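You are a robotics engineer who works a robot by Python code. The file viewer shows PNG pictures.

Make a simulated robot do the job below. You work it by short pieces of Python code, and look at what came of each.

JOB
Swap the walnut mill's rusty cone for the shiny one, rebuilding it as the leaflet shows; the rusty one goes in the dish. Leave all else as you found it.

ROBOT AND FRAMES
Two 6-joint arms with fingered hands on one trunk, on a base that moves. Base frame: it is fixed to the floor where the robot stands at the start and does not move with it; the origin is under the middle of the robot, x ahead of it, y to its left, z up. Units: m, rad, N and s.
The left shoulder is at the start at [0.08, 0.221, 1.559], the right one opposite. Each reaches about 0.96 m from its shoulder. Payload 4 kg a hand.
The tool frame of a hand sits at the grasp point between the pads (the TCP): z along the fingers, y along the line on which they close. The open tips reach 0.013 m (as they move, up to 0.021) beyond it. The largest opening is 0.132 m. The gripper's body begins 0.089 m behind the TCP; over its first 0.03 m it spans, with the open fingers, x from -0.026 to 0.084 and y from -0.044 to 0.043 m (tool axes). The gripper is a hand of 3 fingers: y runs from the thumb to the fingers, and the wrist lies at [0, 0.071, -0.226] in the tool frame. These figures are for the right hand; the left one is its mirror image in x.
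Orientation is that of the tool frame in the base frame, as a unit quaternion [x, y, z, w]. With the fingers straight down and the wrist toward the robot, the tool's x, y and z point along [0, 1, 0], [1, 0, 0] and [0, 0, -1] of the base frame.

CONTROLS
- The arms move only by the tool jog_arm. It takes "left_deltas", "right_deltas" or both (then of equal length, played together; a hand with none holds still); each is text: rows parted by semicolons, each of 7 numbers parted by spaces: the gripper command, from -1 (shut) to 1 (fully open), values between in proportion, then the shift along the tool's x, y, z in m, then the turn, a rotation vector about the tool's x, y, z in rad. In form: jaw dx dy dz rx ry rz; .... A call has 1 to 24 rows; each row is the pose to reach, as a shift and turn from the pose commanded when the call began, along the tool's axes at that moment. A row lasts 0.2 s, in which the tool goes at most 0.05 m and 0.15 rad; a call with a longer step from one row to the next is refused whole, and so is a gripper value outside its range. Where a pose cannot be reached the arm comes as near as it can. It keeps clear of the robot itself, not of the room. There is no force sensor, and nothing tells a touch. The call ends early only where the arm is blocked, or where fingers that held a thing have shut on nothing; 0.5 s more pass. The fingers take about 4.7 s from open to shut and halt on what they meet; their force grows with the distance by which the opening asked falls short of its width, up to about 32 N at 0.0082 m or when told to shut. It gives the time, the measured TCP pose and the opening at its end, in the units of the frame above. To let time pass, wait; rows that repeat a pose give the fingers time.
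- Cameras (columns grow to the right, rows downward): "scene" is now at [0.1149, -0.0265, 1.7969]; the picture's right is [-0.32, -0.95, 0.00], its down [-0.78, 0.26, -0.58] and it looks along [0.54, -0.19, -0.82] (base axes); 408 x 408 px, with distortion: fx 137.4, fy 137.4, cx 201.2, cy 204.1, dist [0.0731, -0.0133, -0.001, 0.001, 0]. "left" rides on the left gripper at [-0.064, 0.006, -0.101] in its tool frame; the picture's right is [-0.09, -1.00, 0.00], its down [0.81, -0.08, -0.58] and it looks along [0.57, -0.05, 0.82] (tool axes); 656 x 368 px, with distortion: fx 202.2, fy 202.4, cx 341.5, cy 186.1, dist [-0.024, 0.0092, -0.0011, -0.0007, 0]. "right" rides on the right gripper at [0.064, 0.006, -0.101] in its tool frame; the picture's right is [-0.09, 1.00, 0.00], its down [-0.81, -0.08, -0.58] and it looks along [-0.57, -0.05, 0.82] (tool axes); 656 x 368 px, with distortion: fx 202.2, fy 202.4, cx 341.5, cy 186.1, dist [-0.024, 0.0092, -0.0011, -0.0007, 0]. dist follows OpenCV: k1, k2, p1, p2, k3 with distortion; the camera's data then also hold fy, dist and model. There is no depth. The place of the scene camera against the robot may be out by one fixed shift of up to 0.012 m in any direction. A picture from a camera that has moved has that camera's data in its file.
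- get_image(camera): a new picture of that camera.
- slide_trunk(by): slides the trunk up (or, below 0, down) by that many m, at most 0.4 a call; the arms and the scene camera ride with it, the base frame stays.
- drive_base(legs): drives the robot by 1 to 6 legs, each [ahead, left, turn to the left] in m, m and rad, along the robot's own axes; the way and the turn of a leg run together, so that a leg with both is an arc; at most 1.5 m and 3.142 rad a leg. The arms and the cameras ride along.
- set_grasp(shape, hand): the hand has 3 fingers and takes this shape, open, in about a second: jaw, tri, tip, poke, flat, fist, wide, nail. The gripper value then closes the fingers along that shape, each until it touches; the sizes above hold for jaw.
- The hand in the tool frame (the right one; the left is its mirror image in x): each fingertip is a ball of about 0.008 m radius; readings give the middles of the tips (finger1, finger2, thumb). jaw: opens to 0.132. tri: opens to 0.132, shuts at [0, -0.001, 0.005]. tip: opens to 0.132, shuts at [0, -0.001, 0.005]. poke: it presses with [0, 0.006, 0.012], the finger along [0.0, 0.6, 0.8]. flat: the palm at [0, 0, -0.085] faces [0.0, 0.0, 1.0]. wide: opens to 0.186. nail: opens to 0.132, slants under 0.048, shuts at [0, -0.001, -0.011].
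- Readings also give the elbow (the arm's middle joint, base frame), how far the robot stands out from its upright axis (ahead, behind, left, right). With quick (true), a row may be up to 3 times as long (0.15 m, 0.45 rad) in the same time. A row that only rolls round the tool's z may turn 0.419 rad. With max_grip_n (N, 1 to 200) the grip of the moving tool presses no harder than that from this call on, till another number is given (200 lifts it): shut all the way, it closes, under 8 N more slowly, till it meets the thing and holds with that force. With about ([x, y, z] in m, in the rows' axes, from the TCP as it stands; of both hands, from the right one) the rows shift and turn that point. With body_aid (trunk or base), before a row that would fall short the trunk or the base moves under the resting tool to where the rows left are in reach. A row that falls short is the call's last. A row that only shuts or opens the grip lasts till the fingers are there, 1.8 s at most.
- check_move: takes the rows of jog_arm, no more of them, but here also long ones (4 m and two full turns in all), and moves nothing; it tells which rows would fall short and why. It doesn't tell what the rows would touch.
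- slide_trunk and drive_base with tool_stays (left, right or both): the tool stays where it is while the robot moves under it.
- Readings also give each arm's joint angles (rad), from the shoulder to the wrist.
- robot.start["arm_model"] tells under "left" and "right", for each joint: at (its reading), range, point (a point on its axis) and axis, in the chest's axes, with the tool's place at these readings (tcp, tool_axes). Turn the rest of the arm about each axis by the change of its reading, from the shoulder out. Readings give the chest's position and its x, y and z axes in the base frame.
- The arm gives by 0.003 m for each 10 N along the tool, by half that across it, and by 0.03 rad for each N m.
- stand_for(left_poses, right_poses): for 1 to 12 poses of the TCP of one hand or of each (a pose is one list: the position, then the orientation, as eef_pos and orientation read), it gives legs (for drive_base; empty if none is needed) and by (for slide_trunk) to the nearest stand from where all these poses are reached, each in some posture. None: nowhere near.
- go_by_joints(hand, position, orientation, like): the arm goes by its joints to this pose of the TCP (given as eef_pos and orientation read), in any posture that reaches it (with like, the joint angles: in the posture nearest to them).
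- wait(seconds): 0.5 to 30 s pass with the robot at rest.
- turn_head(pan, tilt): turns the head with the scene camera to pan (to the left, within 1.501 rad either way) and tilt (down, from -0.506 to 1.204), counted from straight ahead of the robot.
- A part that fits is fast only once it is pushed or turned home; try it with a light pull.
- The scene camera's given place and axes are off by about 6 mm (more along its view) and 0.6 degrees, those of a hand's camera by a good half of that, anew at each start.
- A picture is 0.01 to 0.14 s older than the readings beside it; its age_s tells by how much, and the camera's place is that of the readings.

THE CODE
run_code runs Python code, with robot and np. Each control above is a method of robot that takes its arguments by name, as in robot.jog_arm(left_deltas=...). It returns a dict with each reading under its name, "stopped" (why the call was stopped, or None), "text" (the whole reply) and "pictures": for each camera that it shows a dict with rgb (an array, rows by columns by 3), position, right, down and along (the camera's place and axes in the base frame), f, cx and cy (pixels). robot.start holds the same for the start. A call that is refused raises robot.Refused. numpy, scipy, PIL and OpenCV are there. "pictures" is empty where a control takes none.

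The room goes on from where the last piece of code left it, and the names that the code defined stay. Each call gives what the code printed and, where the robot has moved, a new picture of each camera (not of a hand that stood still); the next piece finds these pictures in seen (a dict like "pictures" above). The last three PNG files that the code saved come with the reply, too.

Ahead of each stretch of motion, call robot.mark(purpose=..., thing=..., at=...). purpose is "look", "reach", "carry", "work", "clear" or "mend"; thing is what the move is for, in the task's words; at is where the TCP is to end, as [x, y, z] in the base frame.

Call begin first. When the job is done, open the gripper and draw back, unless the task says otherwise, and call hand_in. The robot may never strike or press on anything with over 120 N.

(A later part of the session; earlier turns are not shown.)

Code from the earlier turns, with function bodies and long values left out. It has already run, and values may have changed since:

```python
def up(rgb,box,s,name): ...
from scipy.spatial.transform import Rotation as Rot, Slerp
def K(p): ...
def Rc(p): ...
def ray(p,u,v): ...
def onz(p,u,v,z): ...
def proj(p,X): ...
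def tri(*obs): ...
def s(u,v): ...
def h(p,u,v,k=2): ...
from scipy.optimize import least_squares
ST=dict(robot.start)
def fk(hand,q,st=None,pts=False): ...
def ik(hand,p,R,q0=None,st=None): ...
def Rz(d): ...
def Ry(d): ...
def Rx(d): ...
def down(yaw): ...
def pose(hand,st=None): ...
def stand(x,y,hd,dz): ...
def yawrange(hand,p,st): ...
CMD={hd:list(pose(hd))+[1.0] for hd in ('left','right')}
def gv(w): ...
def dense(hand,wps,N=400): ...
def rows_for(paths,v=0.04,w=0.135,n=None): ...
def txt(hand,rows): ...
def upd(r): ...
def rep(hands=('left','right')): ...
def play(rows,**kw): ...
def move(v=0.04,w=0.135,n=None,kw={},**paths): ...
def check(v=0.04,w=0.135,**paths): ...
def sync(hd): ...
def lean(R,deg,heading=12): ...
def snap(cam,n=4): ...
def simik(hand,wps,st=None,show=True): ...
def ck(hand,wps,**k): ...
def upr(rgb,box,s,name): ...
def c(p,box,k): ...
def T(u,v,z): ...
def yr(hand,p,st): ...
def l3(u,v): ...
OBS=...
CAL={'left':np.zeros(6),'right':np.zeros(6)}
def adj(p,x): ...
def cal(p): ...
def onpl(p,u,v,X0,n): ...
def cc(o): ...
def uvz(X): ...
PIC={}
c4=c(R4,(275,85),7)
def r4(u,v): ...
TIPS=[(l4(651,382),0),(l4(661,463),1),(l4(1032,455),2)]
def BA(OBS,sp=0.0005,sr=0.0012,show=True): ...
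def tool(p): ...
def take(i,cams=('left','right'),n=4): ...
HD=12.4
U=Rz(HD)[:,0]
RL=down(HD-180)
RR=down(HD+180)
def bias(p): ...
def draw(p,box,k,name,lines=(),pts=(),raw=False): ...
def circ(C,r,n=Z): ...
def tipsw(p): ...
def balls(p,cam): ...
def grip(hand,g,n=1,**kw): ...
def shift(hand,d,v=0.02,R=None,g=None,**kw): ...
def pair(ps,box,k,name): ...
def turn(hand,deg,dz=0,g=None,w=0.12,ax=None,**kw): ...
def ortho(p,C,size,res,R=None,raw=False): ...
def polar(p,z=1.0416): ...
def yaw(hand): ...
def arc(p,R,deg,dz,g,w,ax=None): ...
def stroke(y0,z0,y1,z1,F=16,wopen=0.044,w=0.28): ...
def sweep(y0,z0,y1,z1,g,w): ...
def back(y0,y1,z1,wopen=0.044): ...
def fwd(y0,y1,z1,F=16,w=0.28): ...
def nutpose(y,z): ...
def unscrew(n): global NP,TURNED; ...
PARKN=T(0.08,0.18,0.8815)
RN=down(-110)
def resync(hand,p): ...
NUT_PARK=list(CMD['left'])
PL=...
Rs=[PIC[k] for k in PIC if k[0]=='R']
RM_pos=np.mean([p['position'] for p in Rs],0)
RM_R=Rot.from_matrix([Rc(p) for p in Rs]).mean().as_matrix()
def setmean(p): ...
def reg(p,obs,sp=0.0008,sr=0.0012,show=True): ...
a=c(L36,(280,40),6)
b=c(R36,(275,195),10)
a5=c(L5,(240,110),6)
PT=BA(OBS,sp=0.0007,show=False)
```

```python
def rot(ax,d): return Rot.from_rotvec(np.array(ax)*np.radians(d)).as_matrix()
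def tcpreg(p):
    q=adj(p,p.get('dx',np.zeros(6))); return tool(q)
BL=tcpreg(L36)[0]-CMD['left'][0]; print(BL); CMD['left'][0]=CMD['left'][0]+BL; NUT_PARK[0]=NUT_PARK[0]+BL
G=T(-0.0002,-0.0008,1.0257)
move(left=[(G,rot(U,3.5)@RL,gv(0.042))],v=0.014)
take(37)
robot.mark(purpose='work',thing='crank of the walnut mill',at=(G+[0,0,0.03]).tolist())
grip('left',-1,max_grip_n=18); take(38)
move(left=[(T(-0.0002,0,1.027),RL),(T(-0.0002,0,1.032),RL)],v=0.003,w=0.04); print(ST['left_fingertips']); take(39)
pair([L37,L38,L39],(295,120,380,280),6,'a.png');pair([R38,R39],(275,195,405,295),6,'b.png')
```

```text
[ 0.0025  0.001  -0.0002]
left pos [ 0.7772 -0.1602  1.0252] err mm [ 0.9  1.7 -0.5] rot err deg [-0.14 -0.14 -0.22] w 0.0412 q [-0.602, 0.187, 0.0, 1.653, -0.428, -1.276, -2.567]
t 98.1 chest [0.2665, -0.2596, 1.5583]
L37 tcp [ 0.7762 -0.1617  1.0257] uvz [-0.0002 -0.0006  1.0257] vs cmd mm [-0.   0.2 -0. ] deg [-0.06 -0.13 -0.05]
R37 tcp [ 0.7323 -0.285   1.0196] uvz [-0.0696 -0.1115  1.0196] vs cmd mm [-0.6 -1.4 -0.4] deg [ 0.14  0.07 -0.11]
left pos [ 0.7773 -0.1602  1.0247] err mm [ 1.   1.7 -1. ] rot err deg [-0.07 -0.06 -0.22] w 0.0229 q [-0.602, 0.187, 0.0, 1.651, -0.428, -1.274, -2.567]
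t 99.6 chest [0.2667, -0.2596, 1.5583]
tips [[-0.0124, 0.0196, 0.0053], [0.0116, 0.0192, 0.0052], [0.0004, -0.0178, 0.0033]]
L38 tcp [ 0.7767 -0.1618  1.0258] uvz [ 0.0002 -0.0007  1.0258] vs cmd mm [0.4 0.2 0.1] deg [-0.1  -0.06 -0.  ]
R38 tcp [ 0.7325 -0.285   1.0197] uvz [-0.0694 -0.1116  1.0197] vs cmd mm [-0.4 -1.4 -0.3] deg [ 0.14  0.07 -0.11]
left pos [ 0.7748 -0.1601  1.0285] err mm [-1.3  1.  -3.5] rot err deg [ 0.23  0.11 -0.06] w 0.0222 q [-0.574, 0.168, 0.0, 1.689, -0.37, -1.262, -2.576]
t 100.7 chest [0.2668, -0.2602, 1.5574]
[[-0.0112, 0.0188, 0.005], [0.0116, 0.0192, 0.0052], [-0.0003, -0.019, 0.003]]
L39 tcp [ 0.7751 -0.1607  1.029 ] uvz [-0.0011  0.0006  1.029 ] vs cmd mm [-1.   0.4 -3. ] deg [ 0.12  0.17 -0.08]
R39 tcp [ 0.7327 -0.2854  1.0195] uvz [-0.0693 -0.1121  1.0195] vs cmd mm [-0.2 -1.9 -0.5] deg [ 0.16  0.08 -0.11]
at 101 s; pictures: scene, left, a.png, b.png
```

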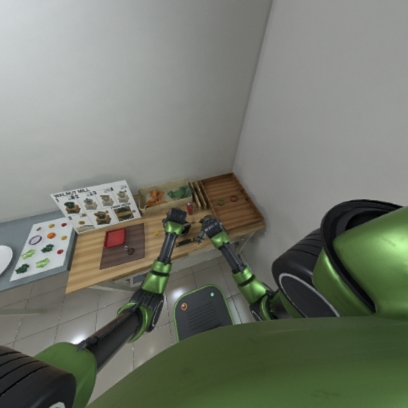

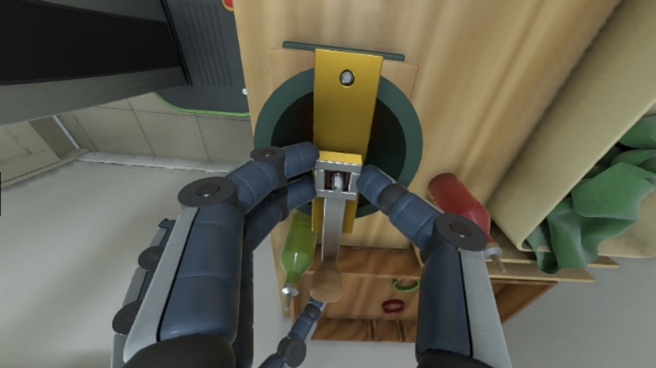

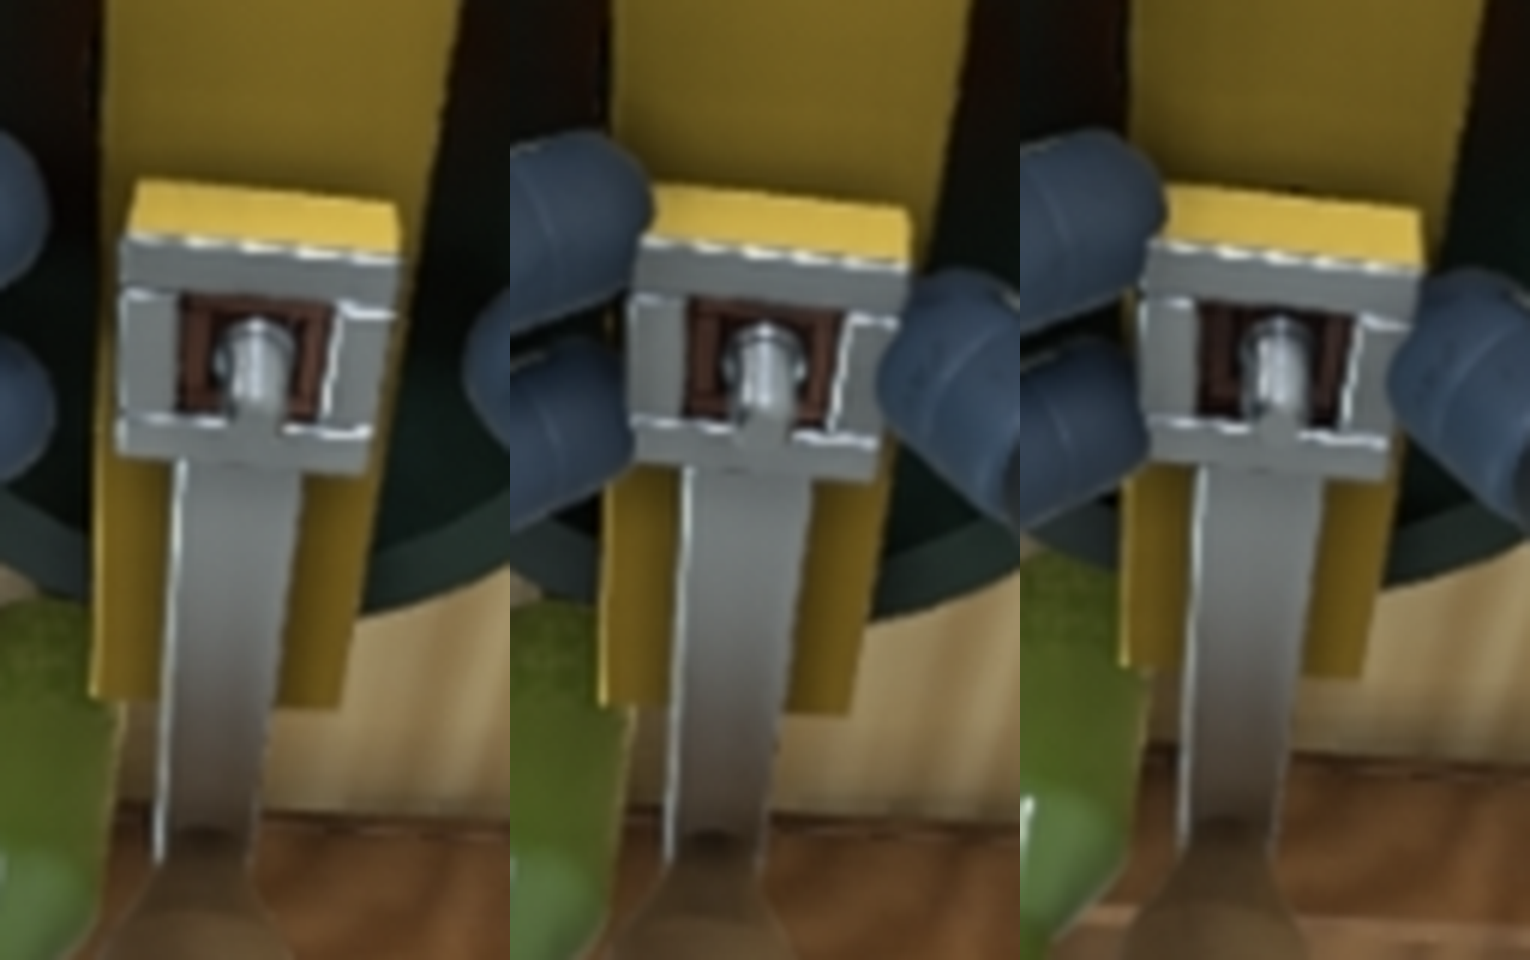

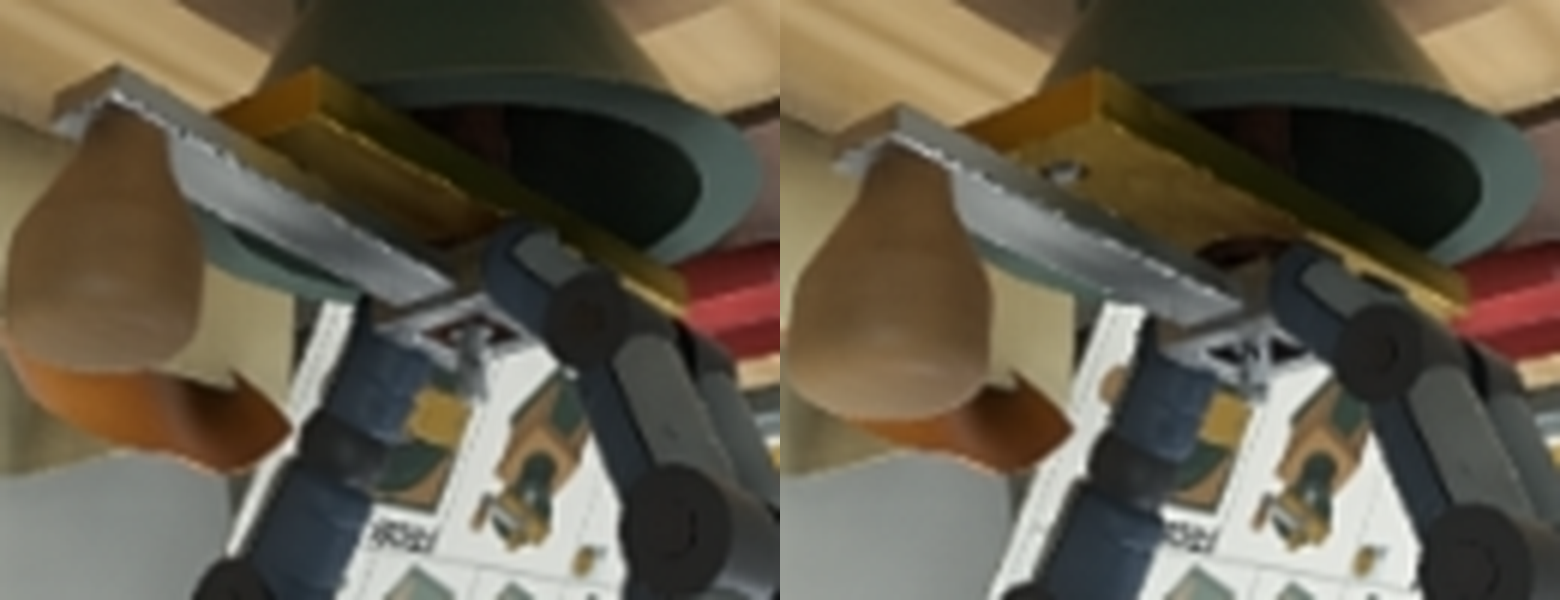

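```python
shift('left',-0.0005*U+[0,0,0.012],v=0.004); print(ST['left_fingertips']); take(40)
pair([L39,L40],(295,40,380,280),5,'a.png');pair([R39,R40],(275,195,405,295),6,'b.png')
```

```text
left pos [ 0.774  -0.1612  1.0409] err mm [-1.6  0.1 -3.1] rot err deg [0.23 0.11 0.1 ] w 0.0221 q [-0.576, 0.175, 0.0, 1.717, -0.367, -1.295, -2.588]
t 101.9 chest [0.2659, -0.26, 1.5581]
[[-0.0112, 0.0188, 0.005], [0.0122, 0.0206, 0.0048], [-0.0007, -0.0177, 0.0025]]
L40 tcp [ 0.7741 -0.1606  1.0402] uvz [-0.002   0.0009  1.0402] vs cmd mm [-1.5  0.6 -3.8] deg [ 0.2   0.15 -0.12]
R40 tcp [ 0.7325 -0.2848  1.0195] uvz [-0.0694 -0.1114  1.0195] vs cmd mm [-0.4 -1.2 -0.5] deg [ 0.13  0.08 -0.1 ]
at 102 s; pictures: scene, left, a.png, b.png
```

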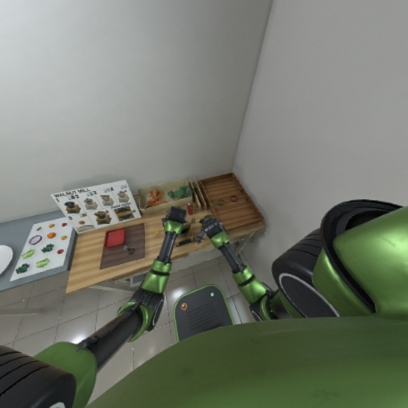

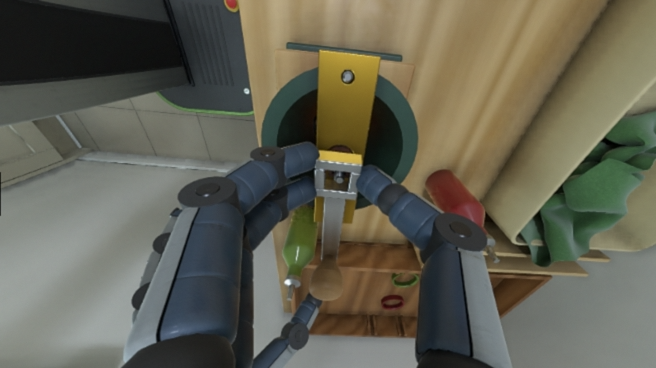

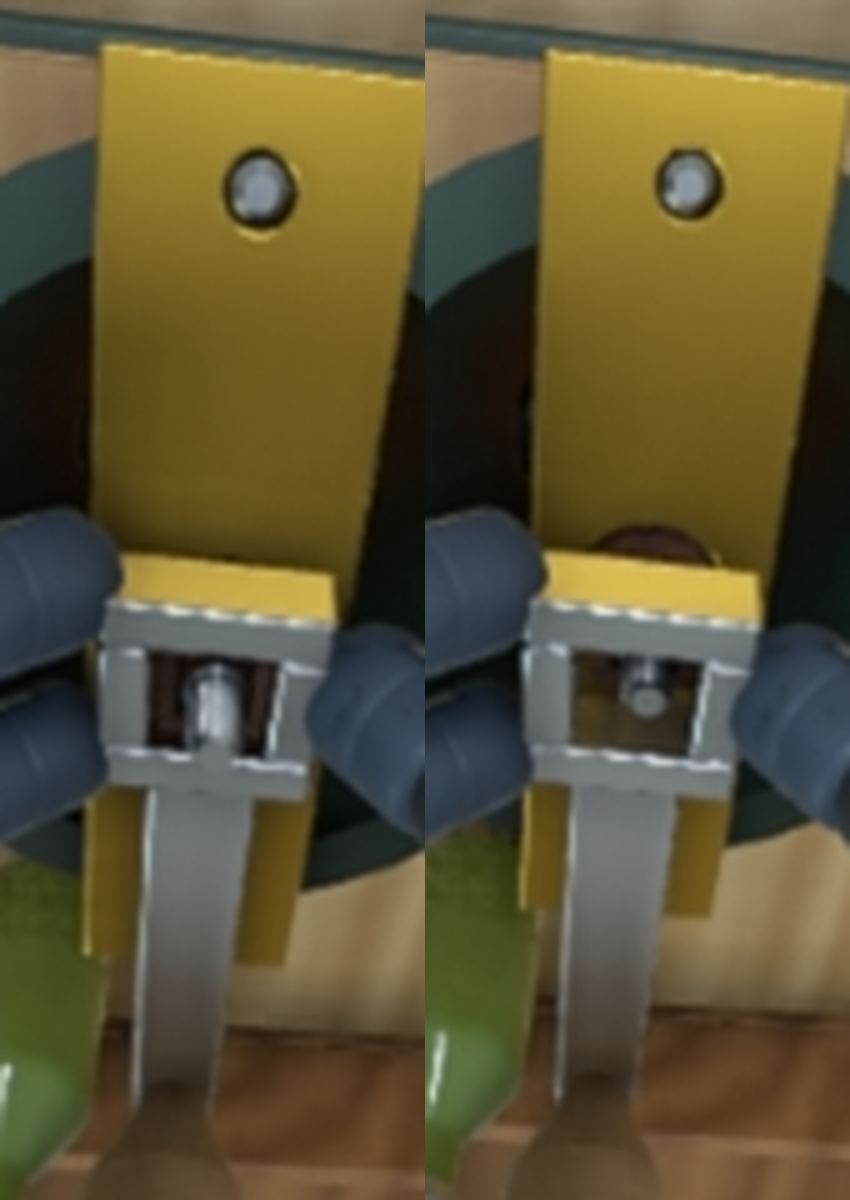

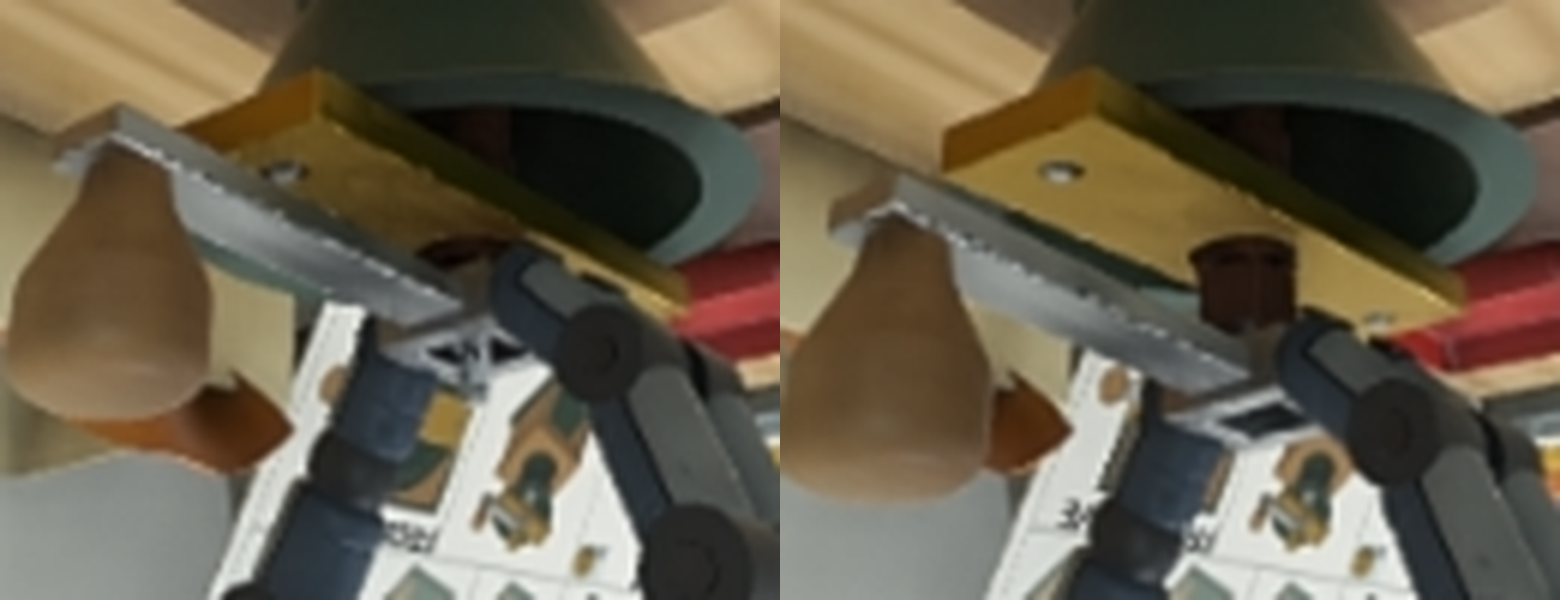

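```python
PARKC=T(-0.04,0.205,0.8795)
robot.mark(purpose='carry',thing='crank of the walnut mill',at=PARKC.tolist())
RC=rot(U,1.0)@RL
PL=[(T(0,0.002,1.064),RL),(T(-0.012,0.07,1.07),RL),(T(-0.033,0.18,1.055),RL),(T(-0.04,0.205,0.99),RC),(PARKC+[0,0,0.02],RC)]
a=ck('left',PL);print(a)
if 'every' in a[1]:
    rows=rows_for({'left':PL},v=0.035); rows['left']=[(T(-0.0005,0,1.06),RL,-1)]+rows['left']
    print(np.array([uvz(r[0]) for r in rows['left']]))
    play(rows); take(41)
```

```text
(10, 'left hand would fall short: row 7 (row 7: joint 6 at its end (1 is at the shoulder); short by 0.013 m and 0.0 rad; another posture of the arm reaches the last pose; with body_aid the robot looks for a place from which the rows are in reach)')
at 102 s; pictures: scene
```

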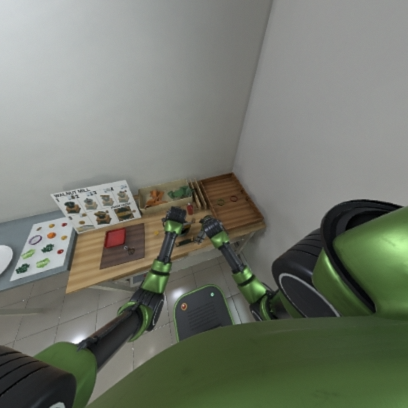

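```python
RC=Rz(20)@rot(U,1.0)@RL
PL=[(T(0,0.002,1.064),RL),(T(-0.012,0.07,1.07),Rz(6)@RL),(T(-0.033,0.18,1.055),Rz(16)@RL),(T(-0.04,0.205,0.99),RC),(PARKC+[0,0,0.02],RC)]
a=ck('left',PL);print(a)
if 'every' in a[1]:
    rows=rows_for({'left':PL},v=0.035); rows['left']=[(T(-0.0005,0,1.06),RL,-1)]+rows['left']
    print(np.array([uvz(r[0]) for r in rows['left']]))
    play(rows); take(41)
    pair([L40,L41],(295,130,380,310),6,'a.png');pair([R41],(285,195,405,295),10,'b.png')
```

```text
(10, 'every row is in reach')
[[-0.0005  0.      1.06  ]
 [-0.0015  0.0141  1.0672]
 [-0.0076  0.0467  1.0695]
 [-0.0138  0.0799  1.0699]
 [-0.0196  0.112   1.0681]
 [-0.0257  0.1448  1.0641]
 [-0.0321  0.1762  1.0567]
 [-0.0373  0.1958  1.0317]
 [-0.0398  0.2044  0.9989]
 [-0.04    0.205   0.9657]
 [-0.04    0.205   0.9331]
 [-0.04    0.205   0.8995]]
left pos [0.6905 0.0326 0.896 ] err mm [-2.7  2.1 -3.5] rot err deg [ 0.2  -0.06 -0.2 ] w 0.0221 q [-0.18, -0.098, 0.0, 1.602, -0.428, -0.923, -2.477]
t 104.9 chest [0.2666, -0.2579, 1.5578]
L41 tcp [0.6898 0.0315 0.8956] uvz [-0.0431  0.2067  0.8956] vs cmd mm [-3.4  1.  -3.9] deg [ 0.12 -0.04 -0.24]
R41 tcp [ 0.7315 -0.2842  1.0212] uvz [-0.0702 -0.1106  1.0212] vs cmd mm [-1.4 -0.6  1.2] deg [ 0.06  0.09 -0.11]
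at 105 s; pictures: scene, left, a.png, b.png
```

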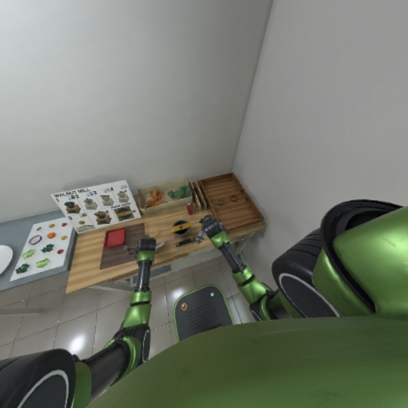

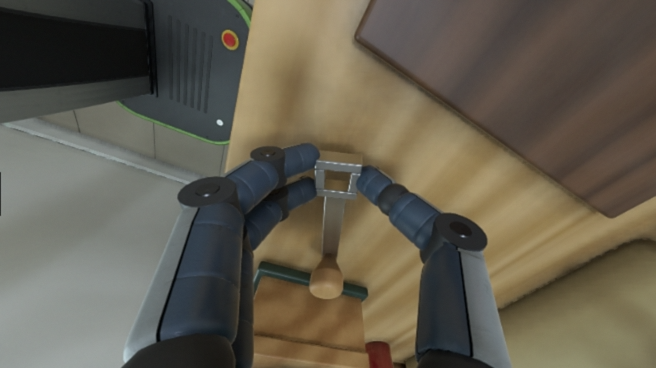

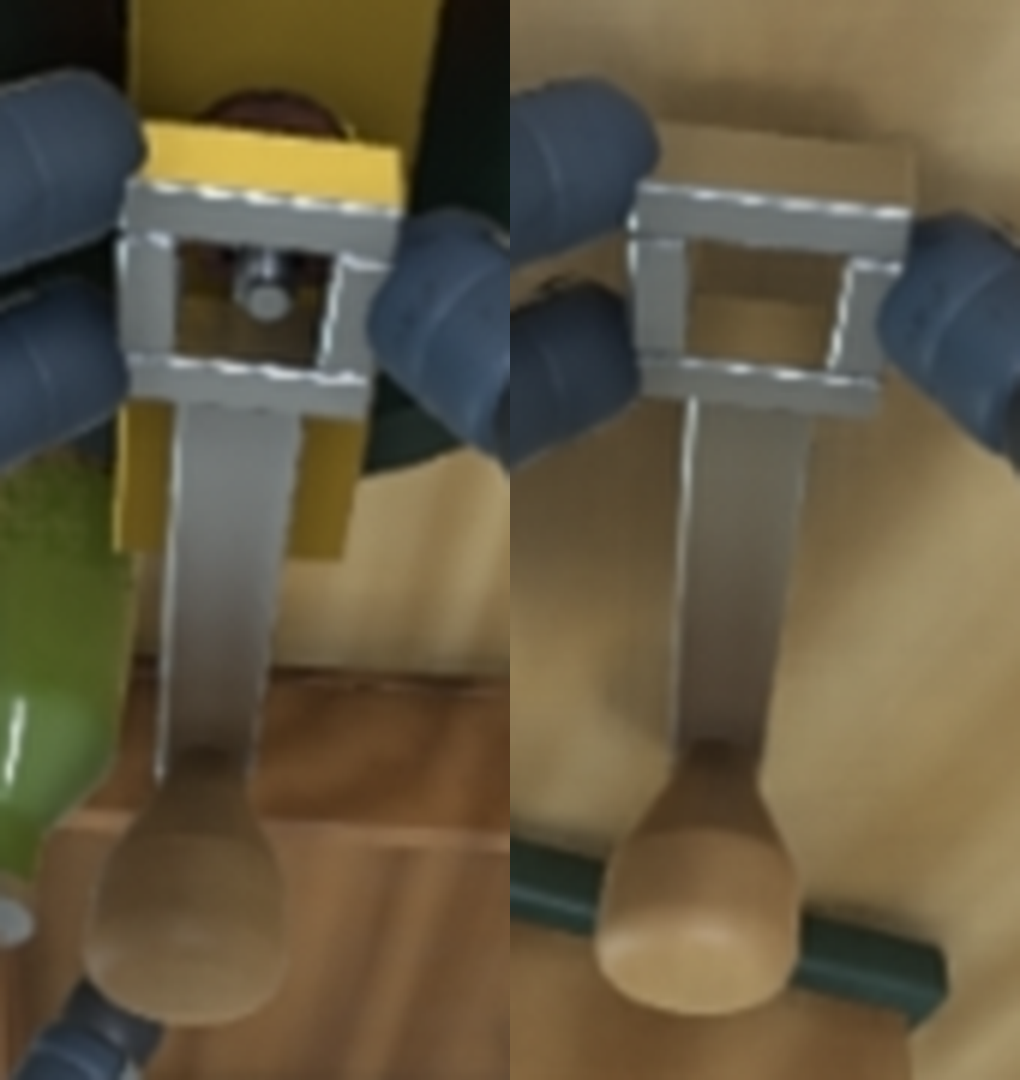

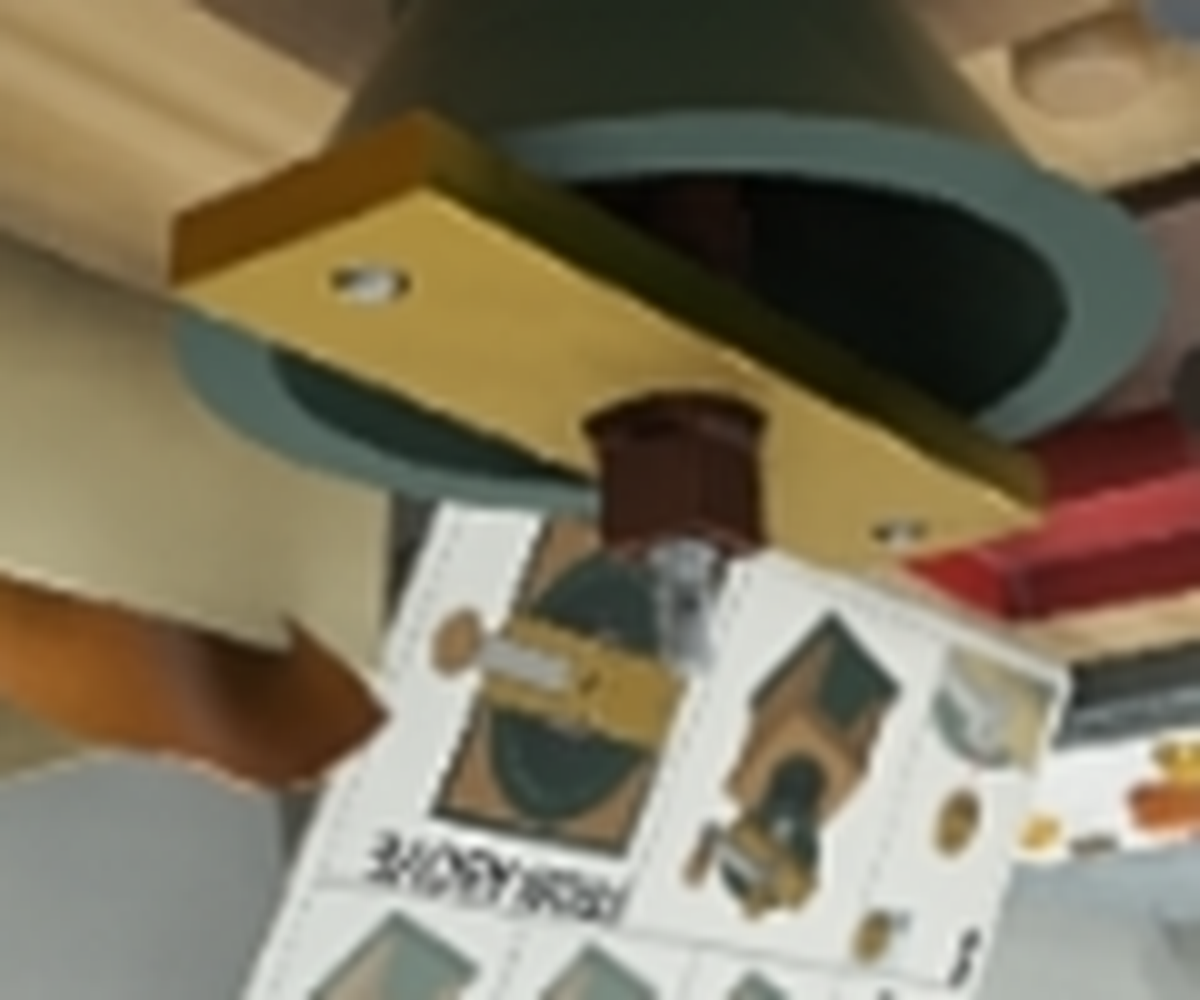

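```python
setmean(R41)
resync('left',L41)
shift('left',[0,0,0.8797-CMD['left'][0][2]],v=0.006); take(42,('left',))
robot.mark(purpose='clear',thing='crank of the walnut mill',at=(CMD['left'][0]+[0,0,0.05]).tolist())
grip('left',gv(0.044)); CRANK_PARK=list(CMD['left']); take(43,('left',))
LOBS=lean(down(HD-147.6),20,HD-57.6); PLOBS=T(-0.07,0.108,1.02)
PL=[(CMD['left'][0]+[0,0,0.06],CMD['left'][1]),(PLOBS,LOBS,gv(0.07))]
PR=[(T(-0.06,-0.09,1.06),lean(down(168),14,70),gv(0.1)),(T(-0.015,-0.025,1.072),lean(down(186),3,70),gv(0.07)),(T(0,0,1.05),RR,gv(0.052))]
a=ck('left',PL);b=ck('right',PR);print(a,b)
robot.mark(purpose='reach',thing='brass bridge of the walnut mill',at=T(0,0,1.011).tolist())
if 'every' in a[1] and 'every' in b[1]:
    move(left=PL,right=PR,n=12); take(44)
    pair([L42,L43],(295,130,380,310),6,'a.png');pair([R44],(270,30,410,230),6,'b.png');pair([L44],(270,180,410,290),10,'c.png')
```

```text
left pos [0.6915 0.0324 0.8809] err mm [1.4 0.3 1.2] rot err deg [ 0.1  -0.01 -0.2 ] w 0.0218 q [-0.178, -0.087, 0.0, 1.548, -0.442, -0.881, -2.456]
t 105.8 chest [0.2665, -0.258, 1.5578]
L42 tcp [0.6921 0.0327 0.882 ] uvz [-0.0406  0.2073  0.882 ] vs cmd mm [2.  0.6 2.3] deg [ 0.04  0.08 -0.26]
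left pos [0.6909 0.0324 0.8808] err mm [0.8 0.3 1.1] rot err deg [ 0.04 -0.11 -0.2 ] w 0.0425 q [-0.18, -0.087, 0.0, 1.546, -0.442, -0.88, -2.452]
t 106.9 chest [0.2664, -0.258, 1.5578]
tips [[-0.0119, 0.0286, 0.0046], [0.0117, 0.0303, 0.006], [-0.0001, -0.0312, 0.0042]]
L43 tcp [0.6917 0.0326 0.8806] uvz [-0.041   0.2073  0.8806] vs cmd mm [1.6 0.5 0.9] deg [ 0.02 -0.16 -0.3 ]
(6, 'every row is in reach') (6, 'every row is in reach')
left pos [ 0.6859 -0.0704  1.0212] err mm [1.2 0.3 1.2] rot err deg [ 0.07 -0.14 -0.19] w 0.0696 q [-0.365, -0.232, 0.0, 2.056, -0.393, -1.157, -2.065]
right pos [ 0.7758 -0.1602  1.0496] err mm [-0.5  0.9 -0.4] rot err deg [-0.04  0.32 -0.38] w 0.0522 q [-0.497, 0.136, 0.0, 1.794, -0.33, -1.316, -2.646]
t 109.9 chest [0.2657, -0.2594, 1.5594]
L44 tcp [ 0.6868 -0.069   1.0226] uvz [-0.0677  0.1092  1.0226] vs cmd mm [2.  1.7 2.6] deg [-0.09 -0.   -0.18]
R44 tcp [ 0.777  -0.1604  1.0491] uvz [0.0008 0.0005 1.0491] vs cmd mm [ 0.7  0.7 -0.9] deg [ 0.06  0.23 -0.32]
at 110 s; pictures: scene, right, left, a.png, b.png, c.png
```

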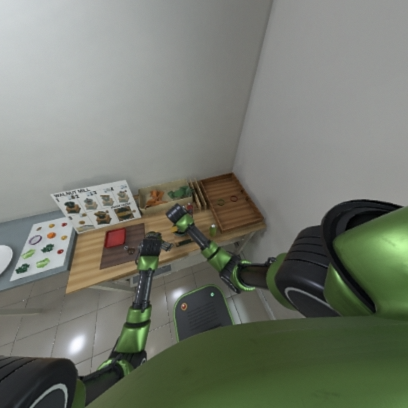

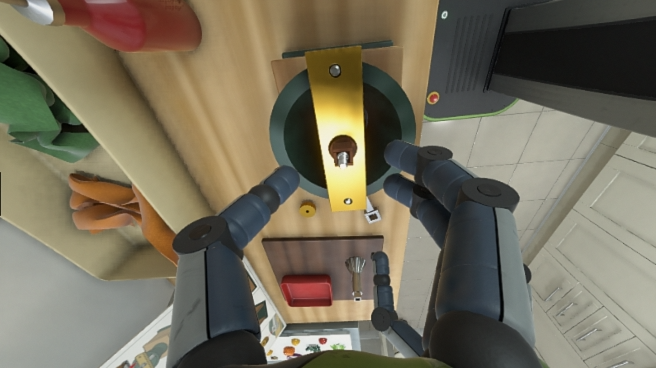

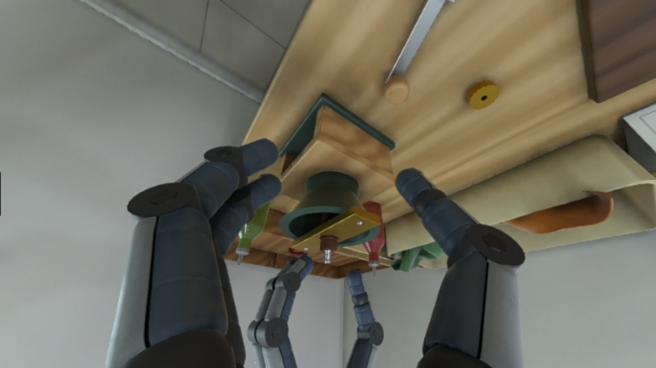

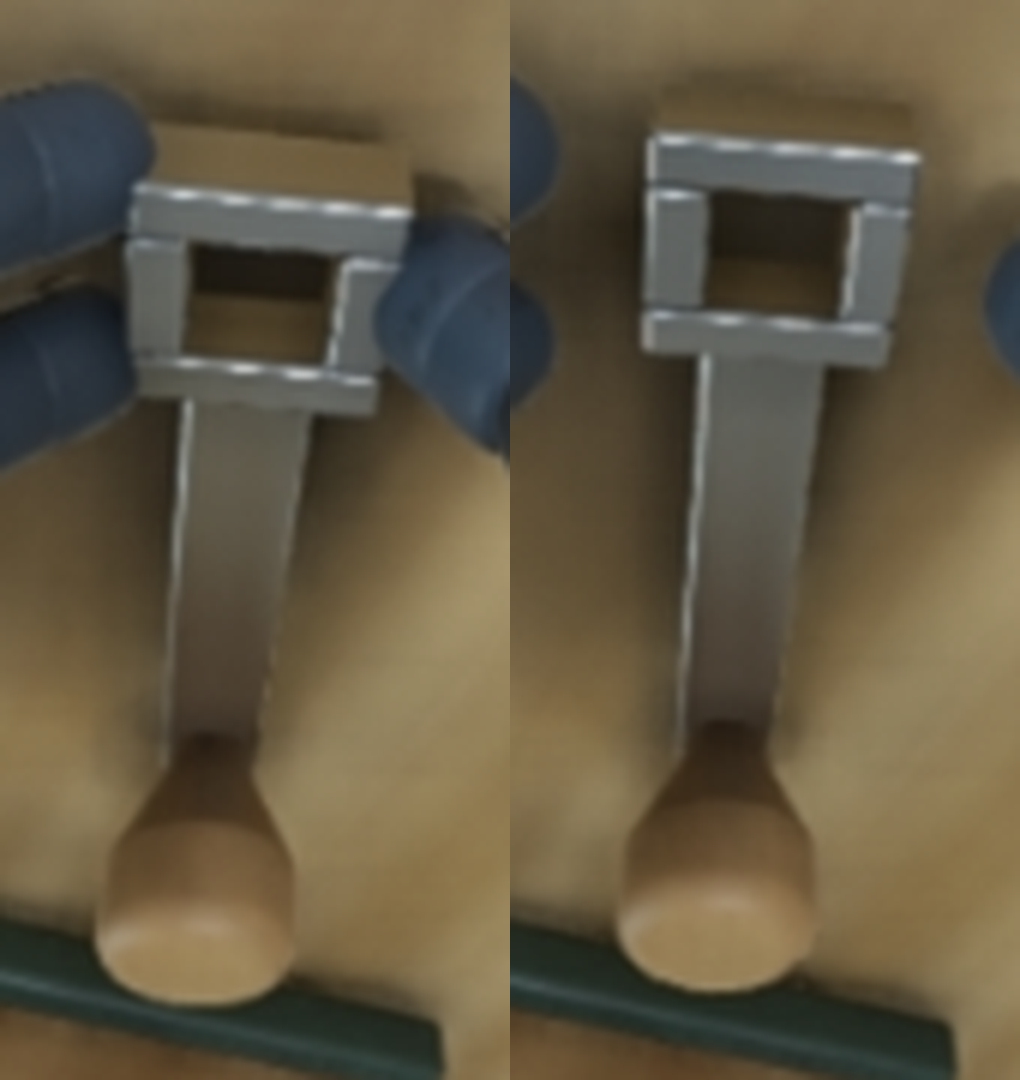

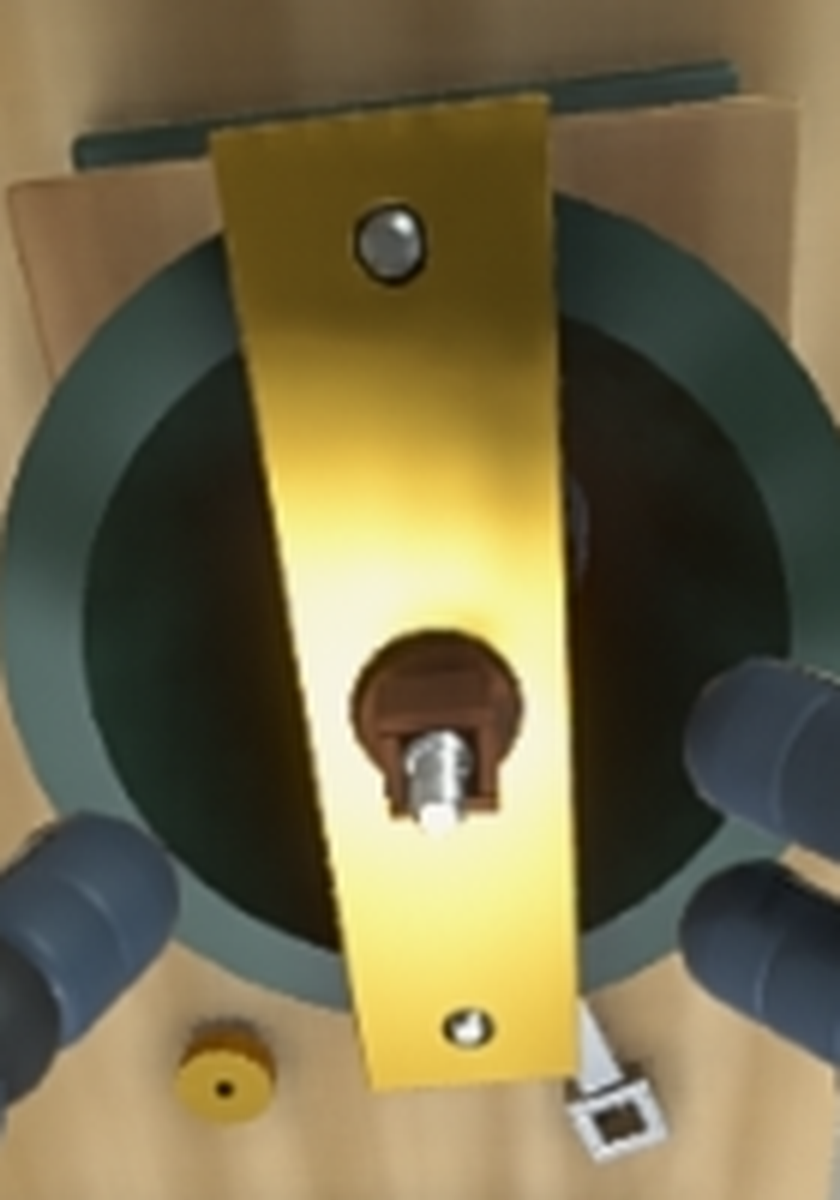

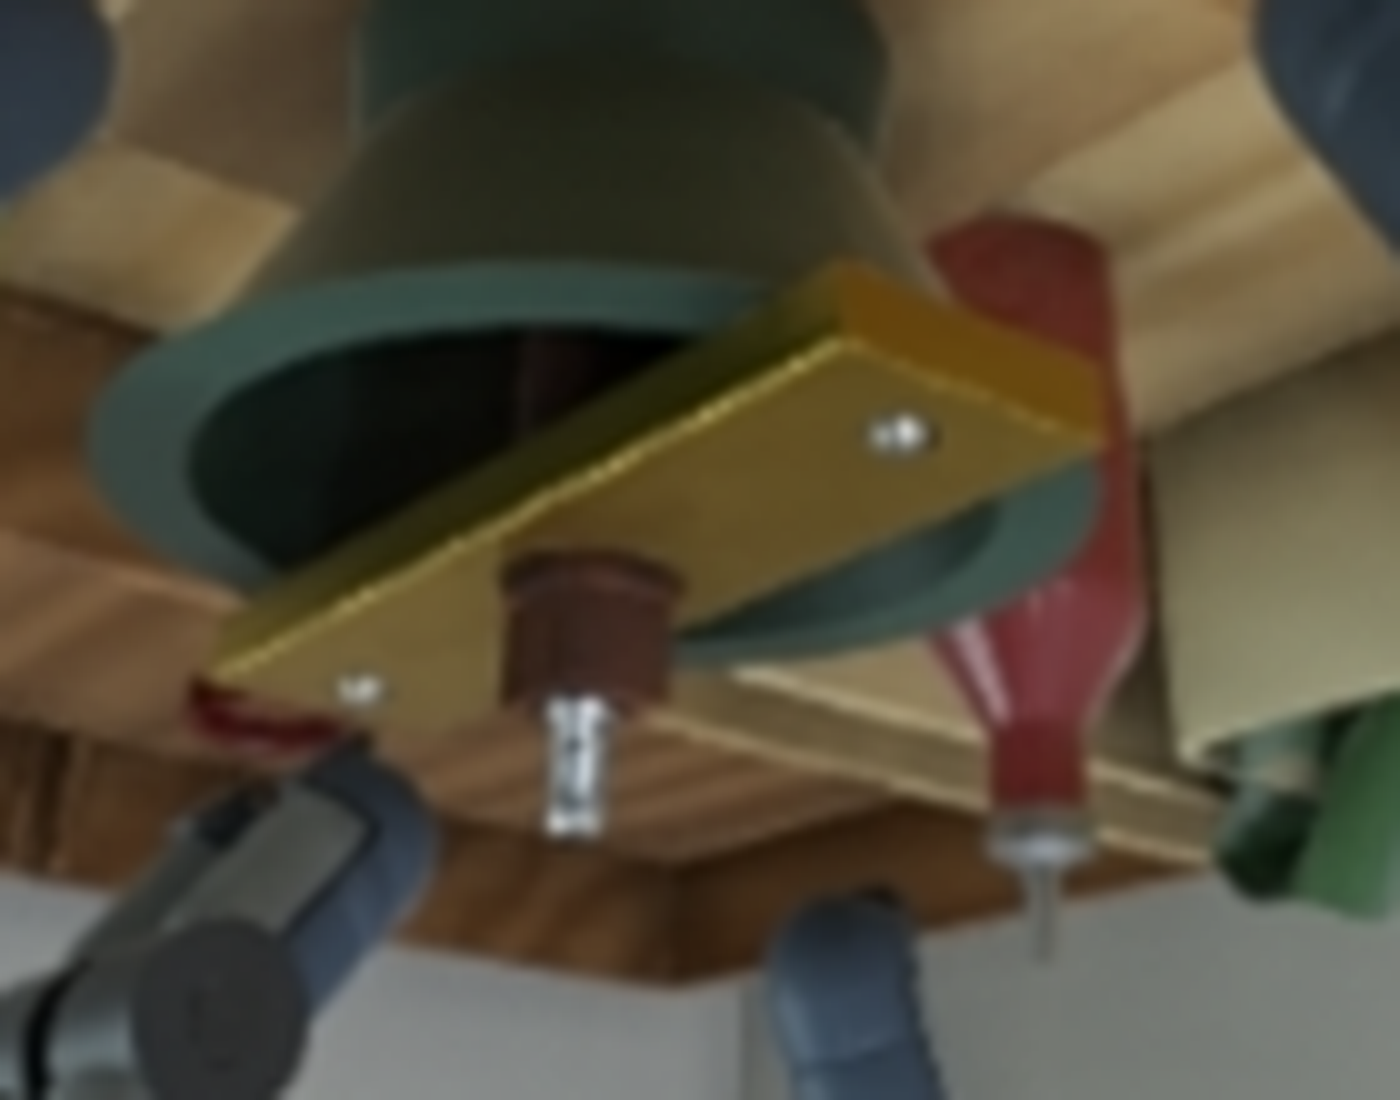

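```python
a=c(R44,(270,30),6);b=c(L44,(270,180),10);d=c(R41,(285,195),10)
for k,v in {'pinL':[a(468,1028),b(903,435)],'brNL':[a(579,1075),b(845,338)],'brFL':[a(371,1094),b(1108,440)],'brNR':[a(549,94),b(212,682),d(424,190)],'brFR':[a(211,134),d(170,288)],'tip':[a(437,818),b(572,830)],'boardR':[a(798,100)]}.items(): OBS[k]+=v
OBS['pinR']=[a(390,243),b(362,689),d(371,283)]
TIPS+=[(a(772,749),0),(a(757,940),1),(a(93,897),2)]
PT=BA(OBS,sp=0.0007,show=False); print(CAL)
for k in ('nut','tip','pinL','pinR','brNL','brFL','brNR','brFR','boardL','boardR','cone'): print(k,uvz(PT[k]))
print(L44['dx'],R44['dx'],uvz(tcpreg(R44)[0]))
draw(R44,(260,30,420,230),6,'a.png',balls(R44,R44)+[circ(T(0,0,1.0025),r) for r in(0.047,0.058)]+[circ(T(0,0,1.0107),0.0115)],[PT[k] for k in('tip','pinL','pinR','brNL','brFL','brNR','brFR')])
draw(L44,(270,180,410,290),10,'b.png',balls(R44,L44)+[circ(T(0,0,1.0025),r) for r in(0.047,0.058)],[PT[k] for k in('tip','pinL','pinR','brNL','brFL','brNR','brFR')]+[T(0,0,z) for z in (1.014,1.026)])
```

```text
{'left': array([ 0.0015, -0.0026,  0.0024,  0.    ,  0.0049,  0.0017]), 'right': array([-0.0004, -0.0006, -0.0023,  0.0015, -0.0002, -0.002 ])}
nut [ 0.0003 -0.0008  1.0394]
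tip [ 0.0002 -0.0007  1.0357]
pinL [0.0004 0.052  1.0084]
pinR [ 0.0001 -0.0534  1.0085]
brNL [-0.0163  0.0632  1.0081]
brFL [0.0171 0.0634 1.0083]
brNR [-0.0168 -0.0645  1.0085]
brFR [ 0.017  -0.0645  1.0078]
boardL [-0.0587  0.0588  0.9379]
boardR [-0.0587 -0.0599  0.9382]
cone [0.0028 0.3488 0.9556]
[-0.0001 -0.0001  0.0004  0.0002  0.     -0.0001] [-0.0001 -0.0002 -0.0005  0.0001 -0.0001 -0.0004] [ 0.0009 -0.      1.0494]
at 110 s; pictures: a.png, b.png
```

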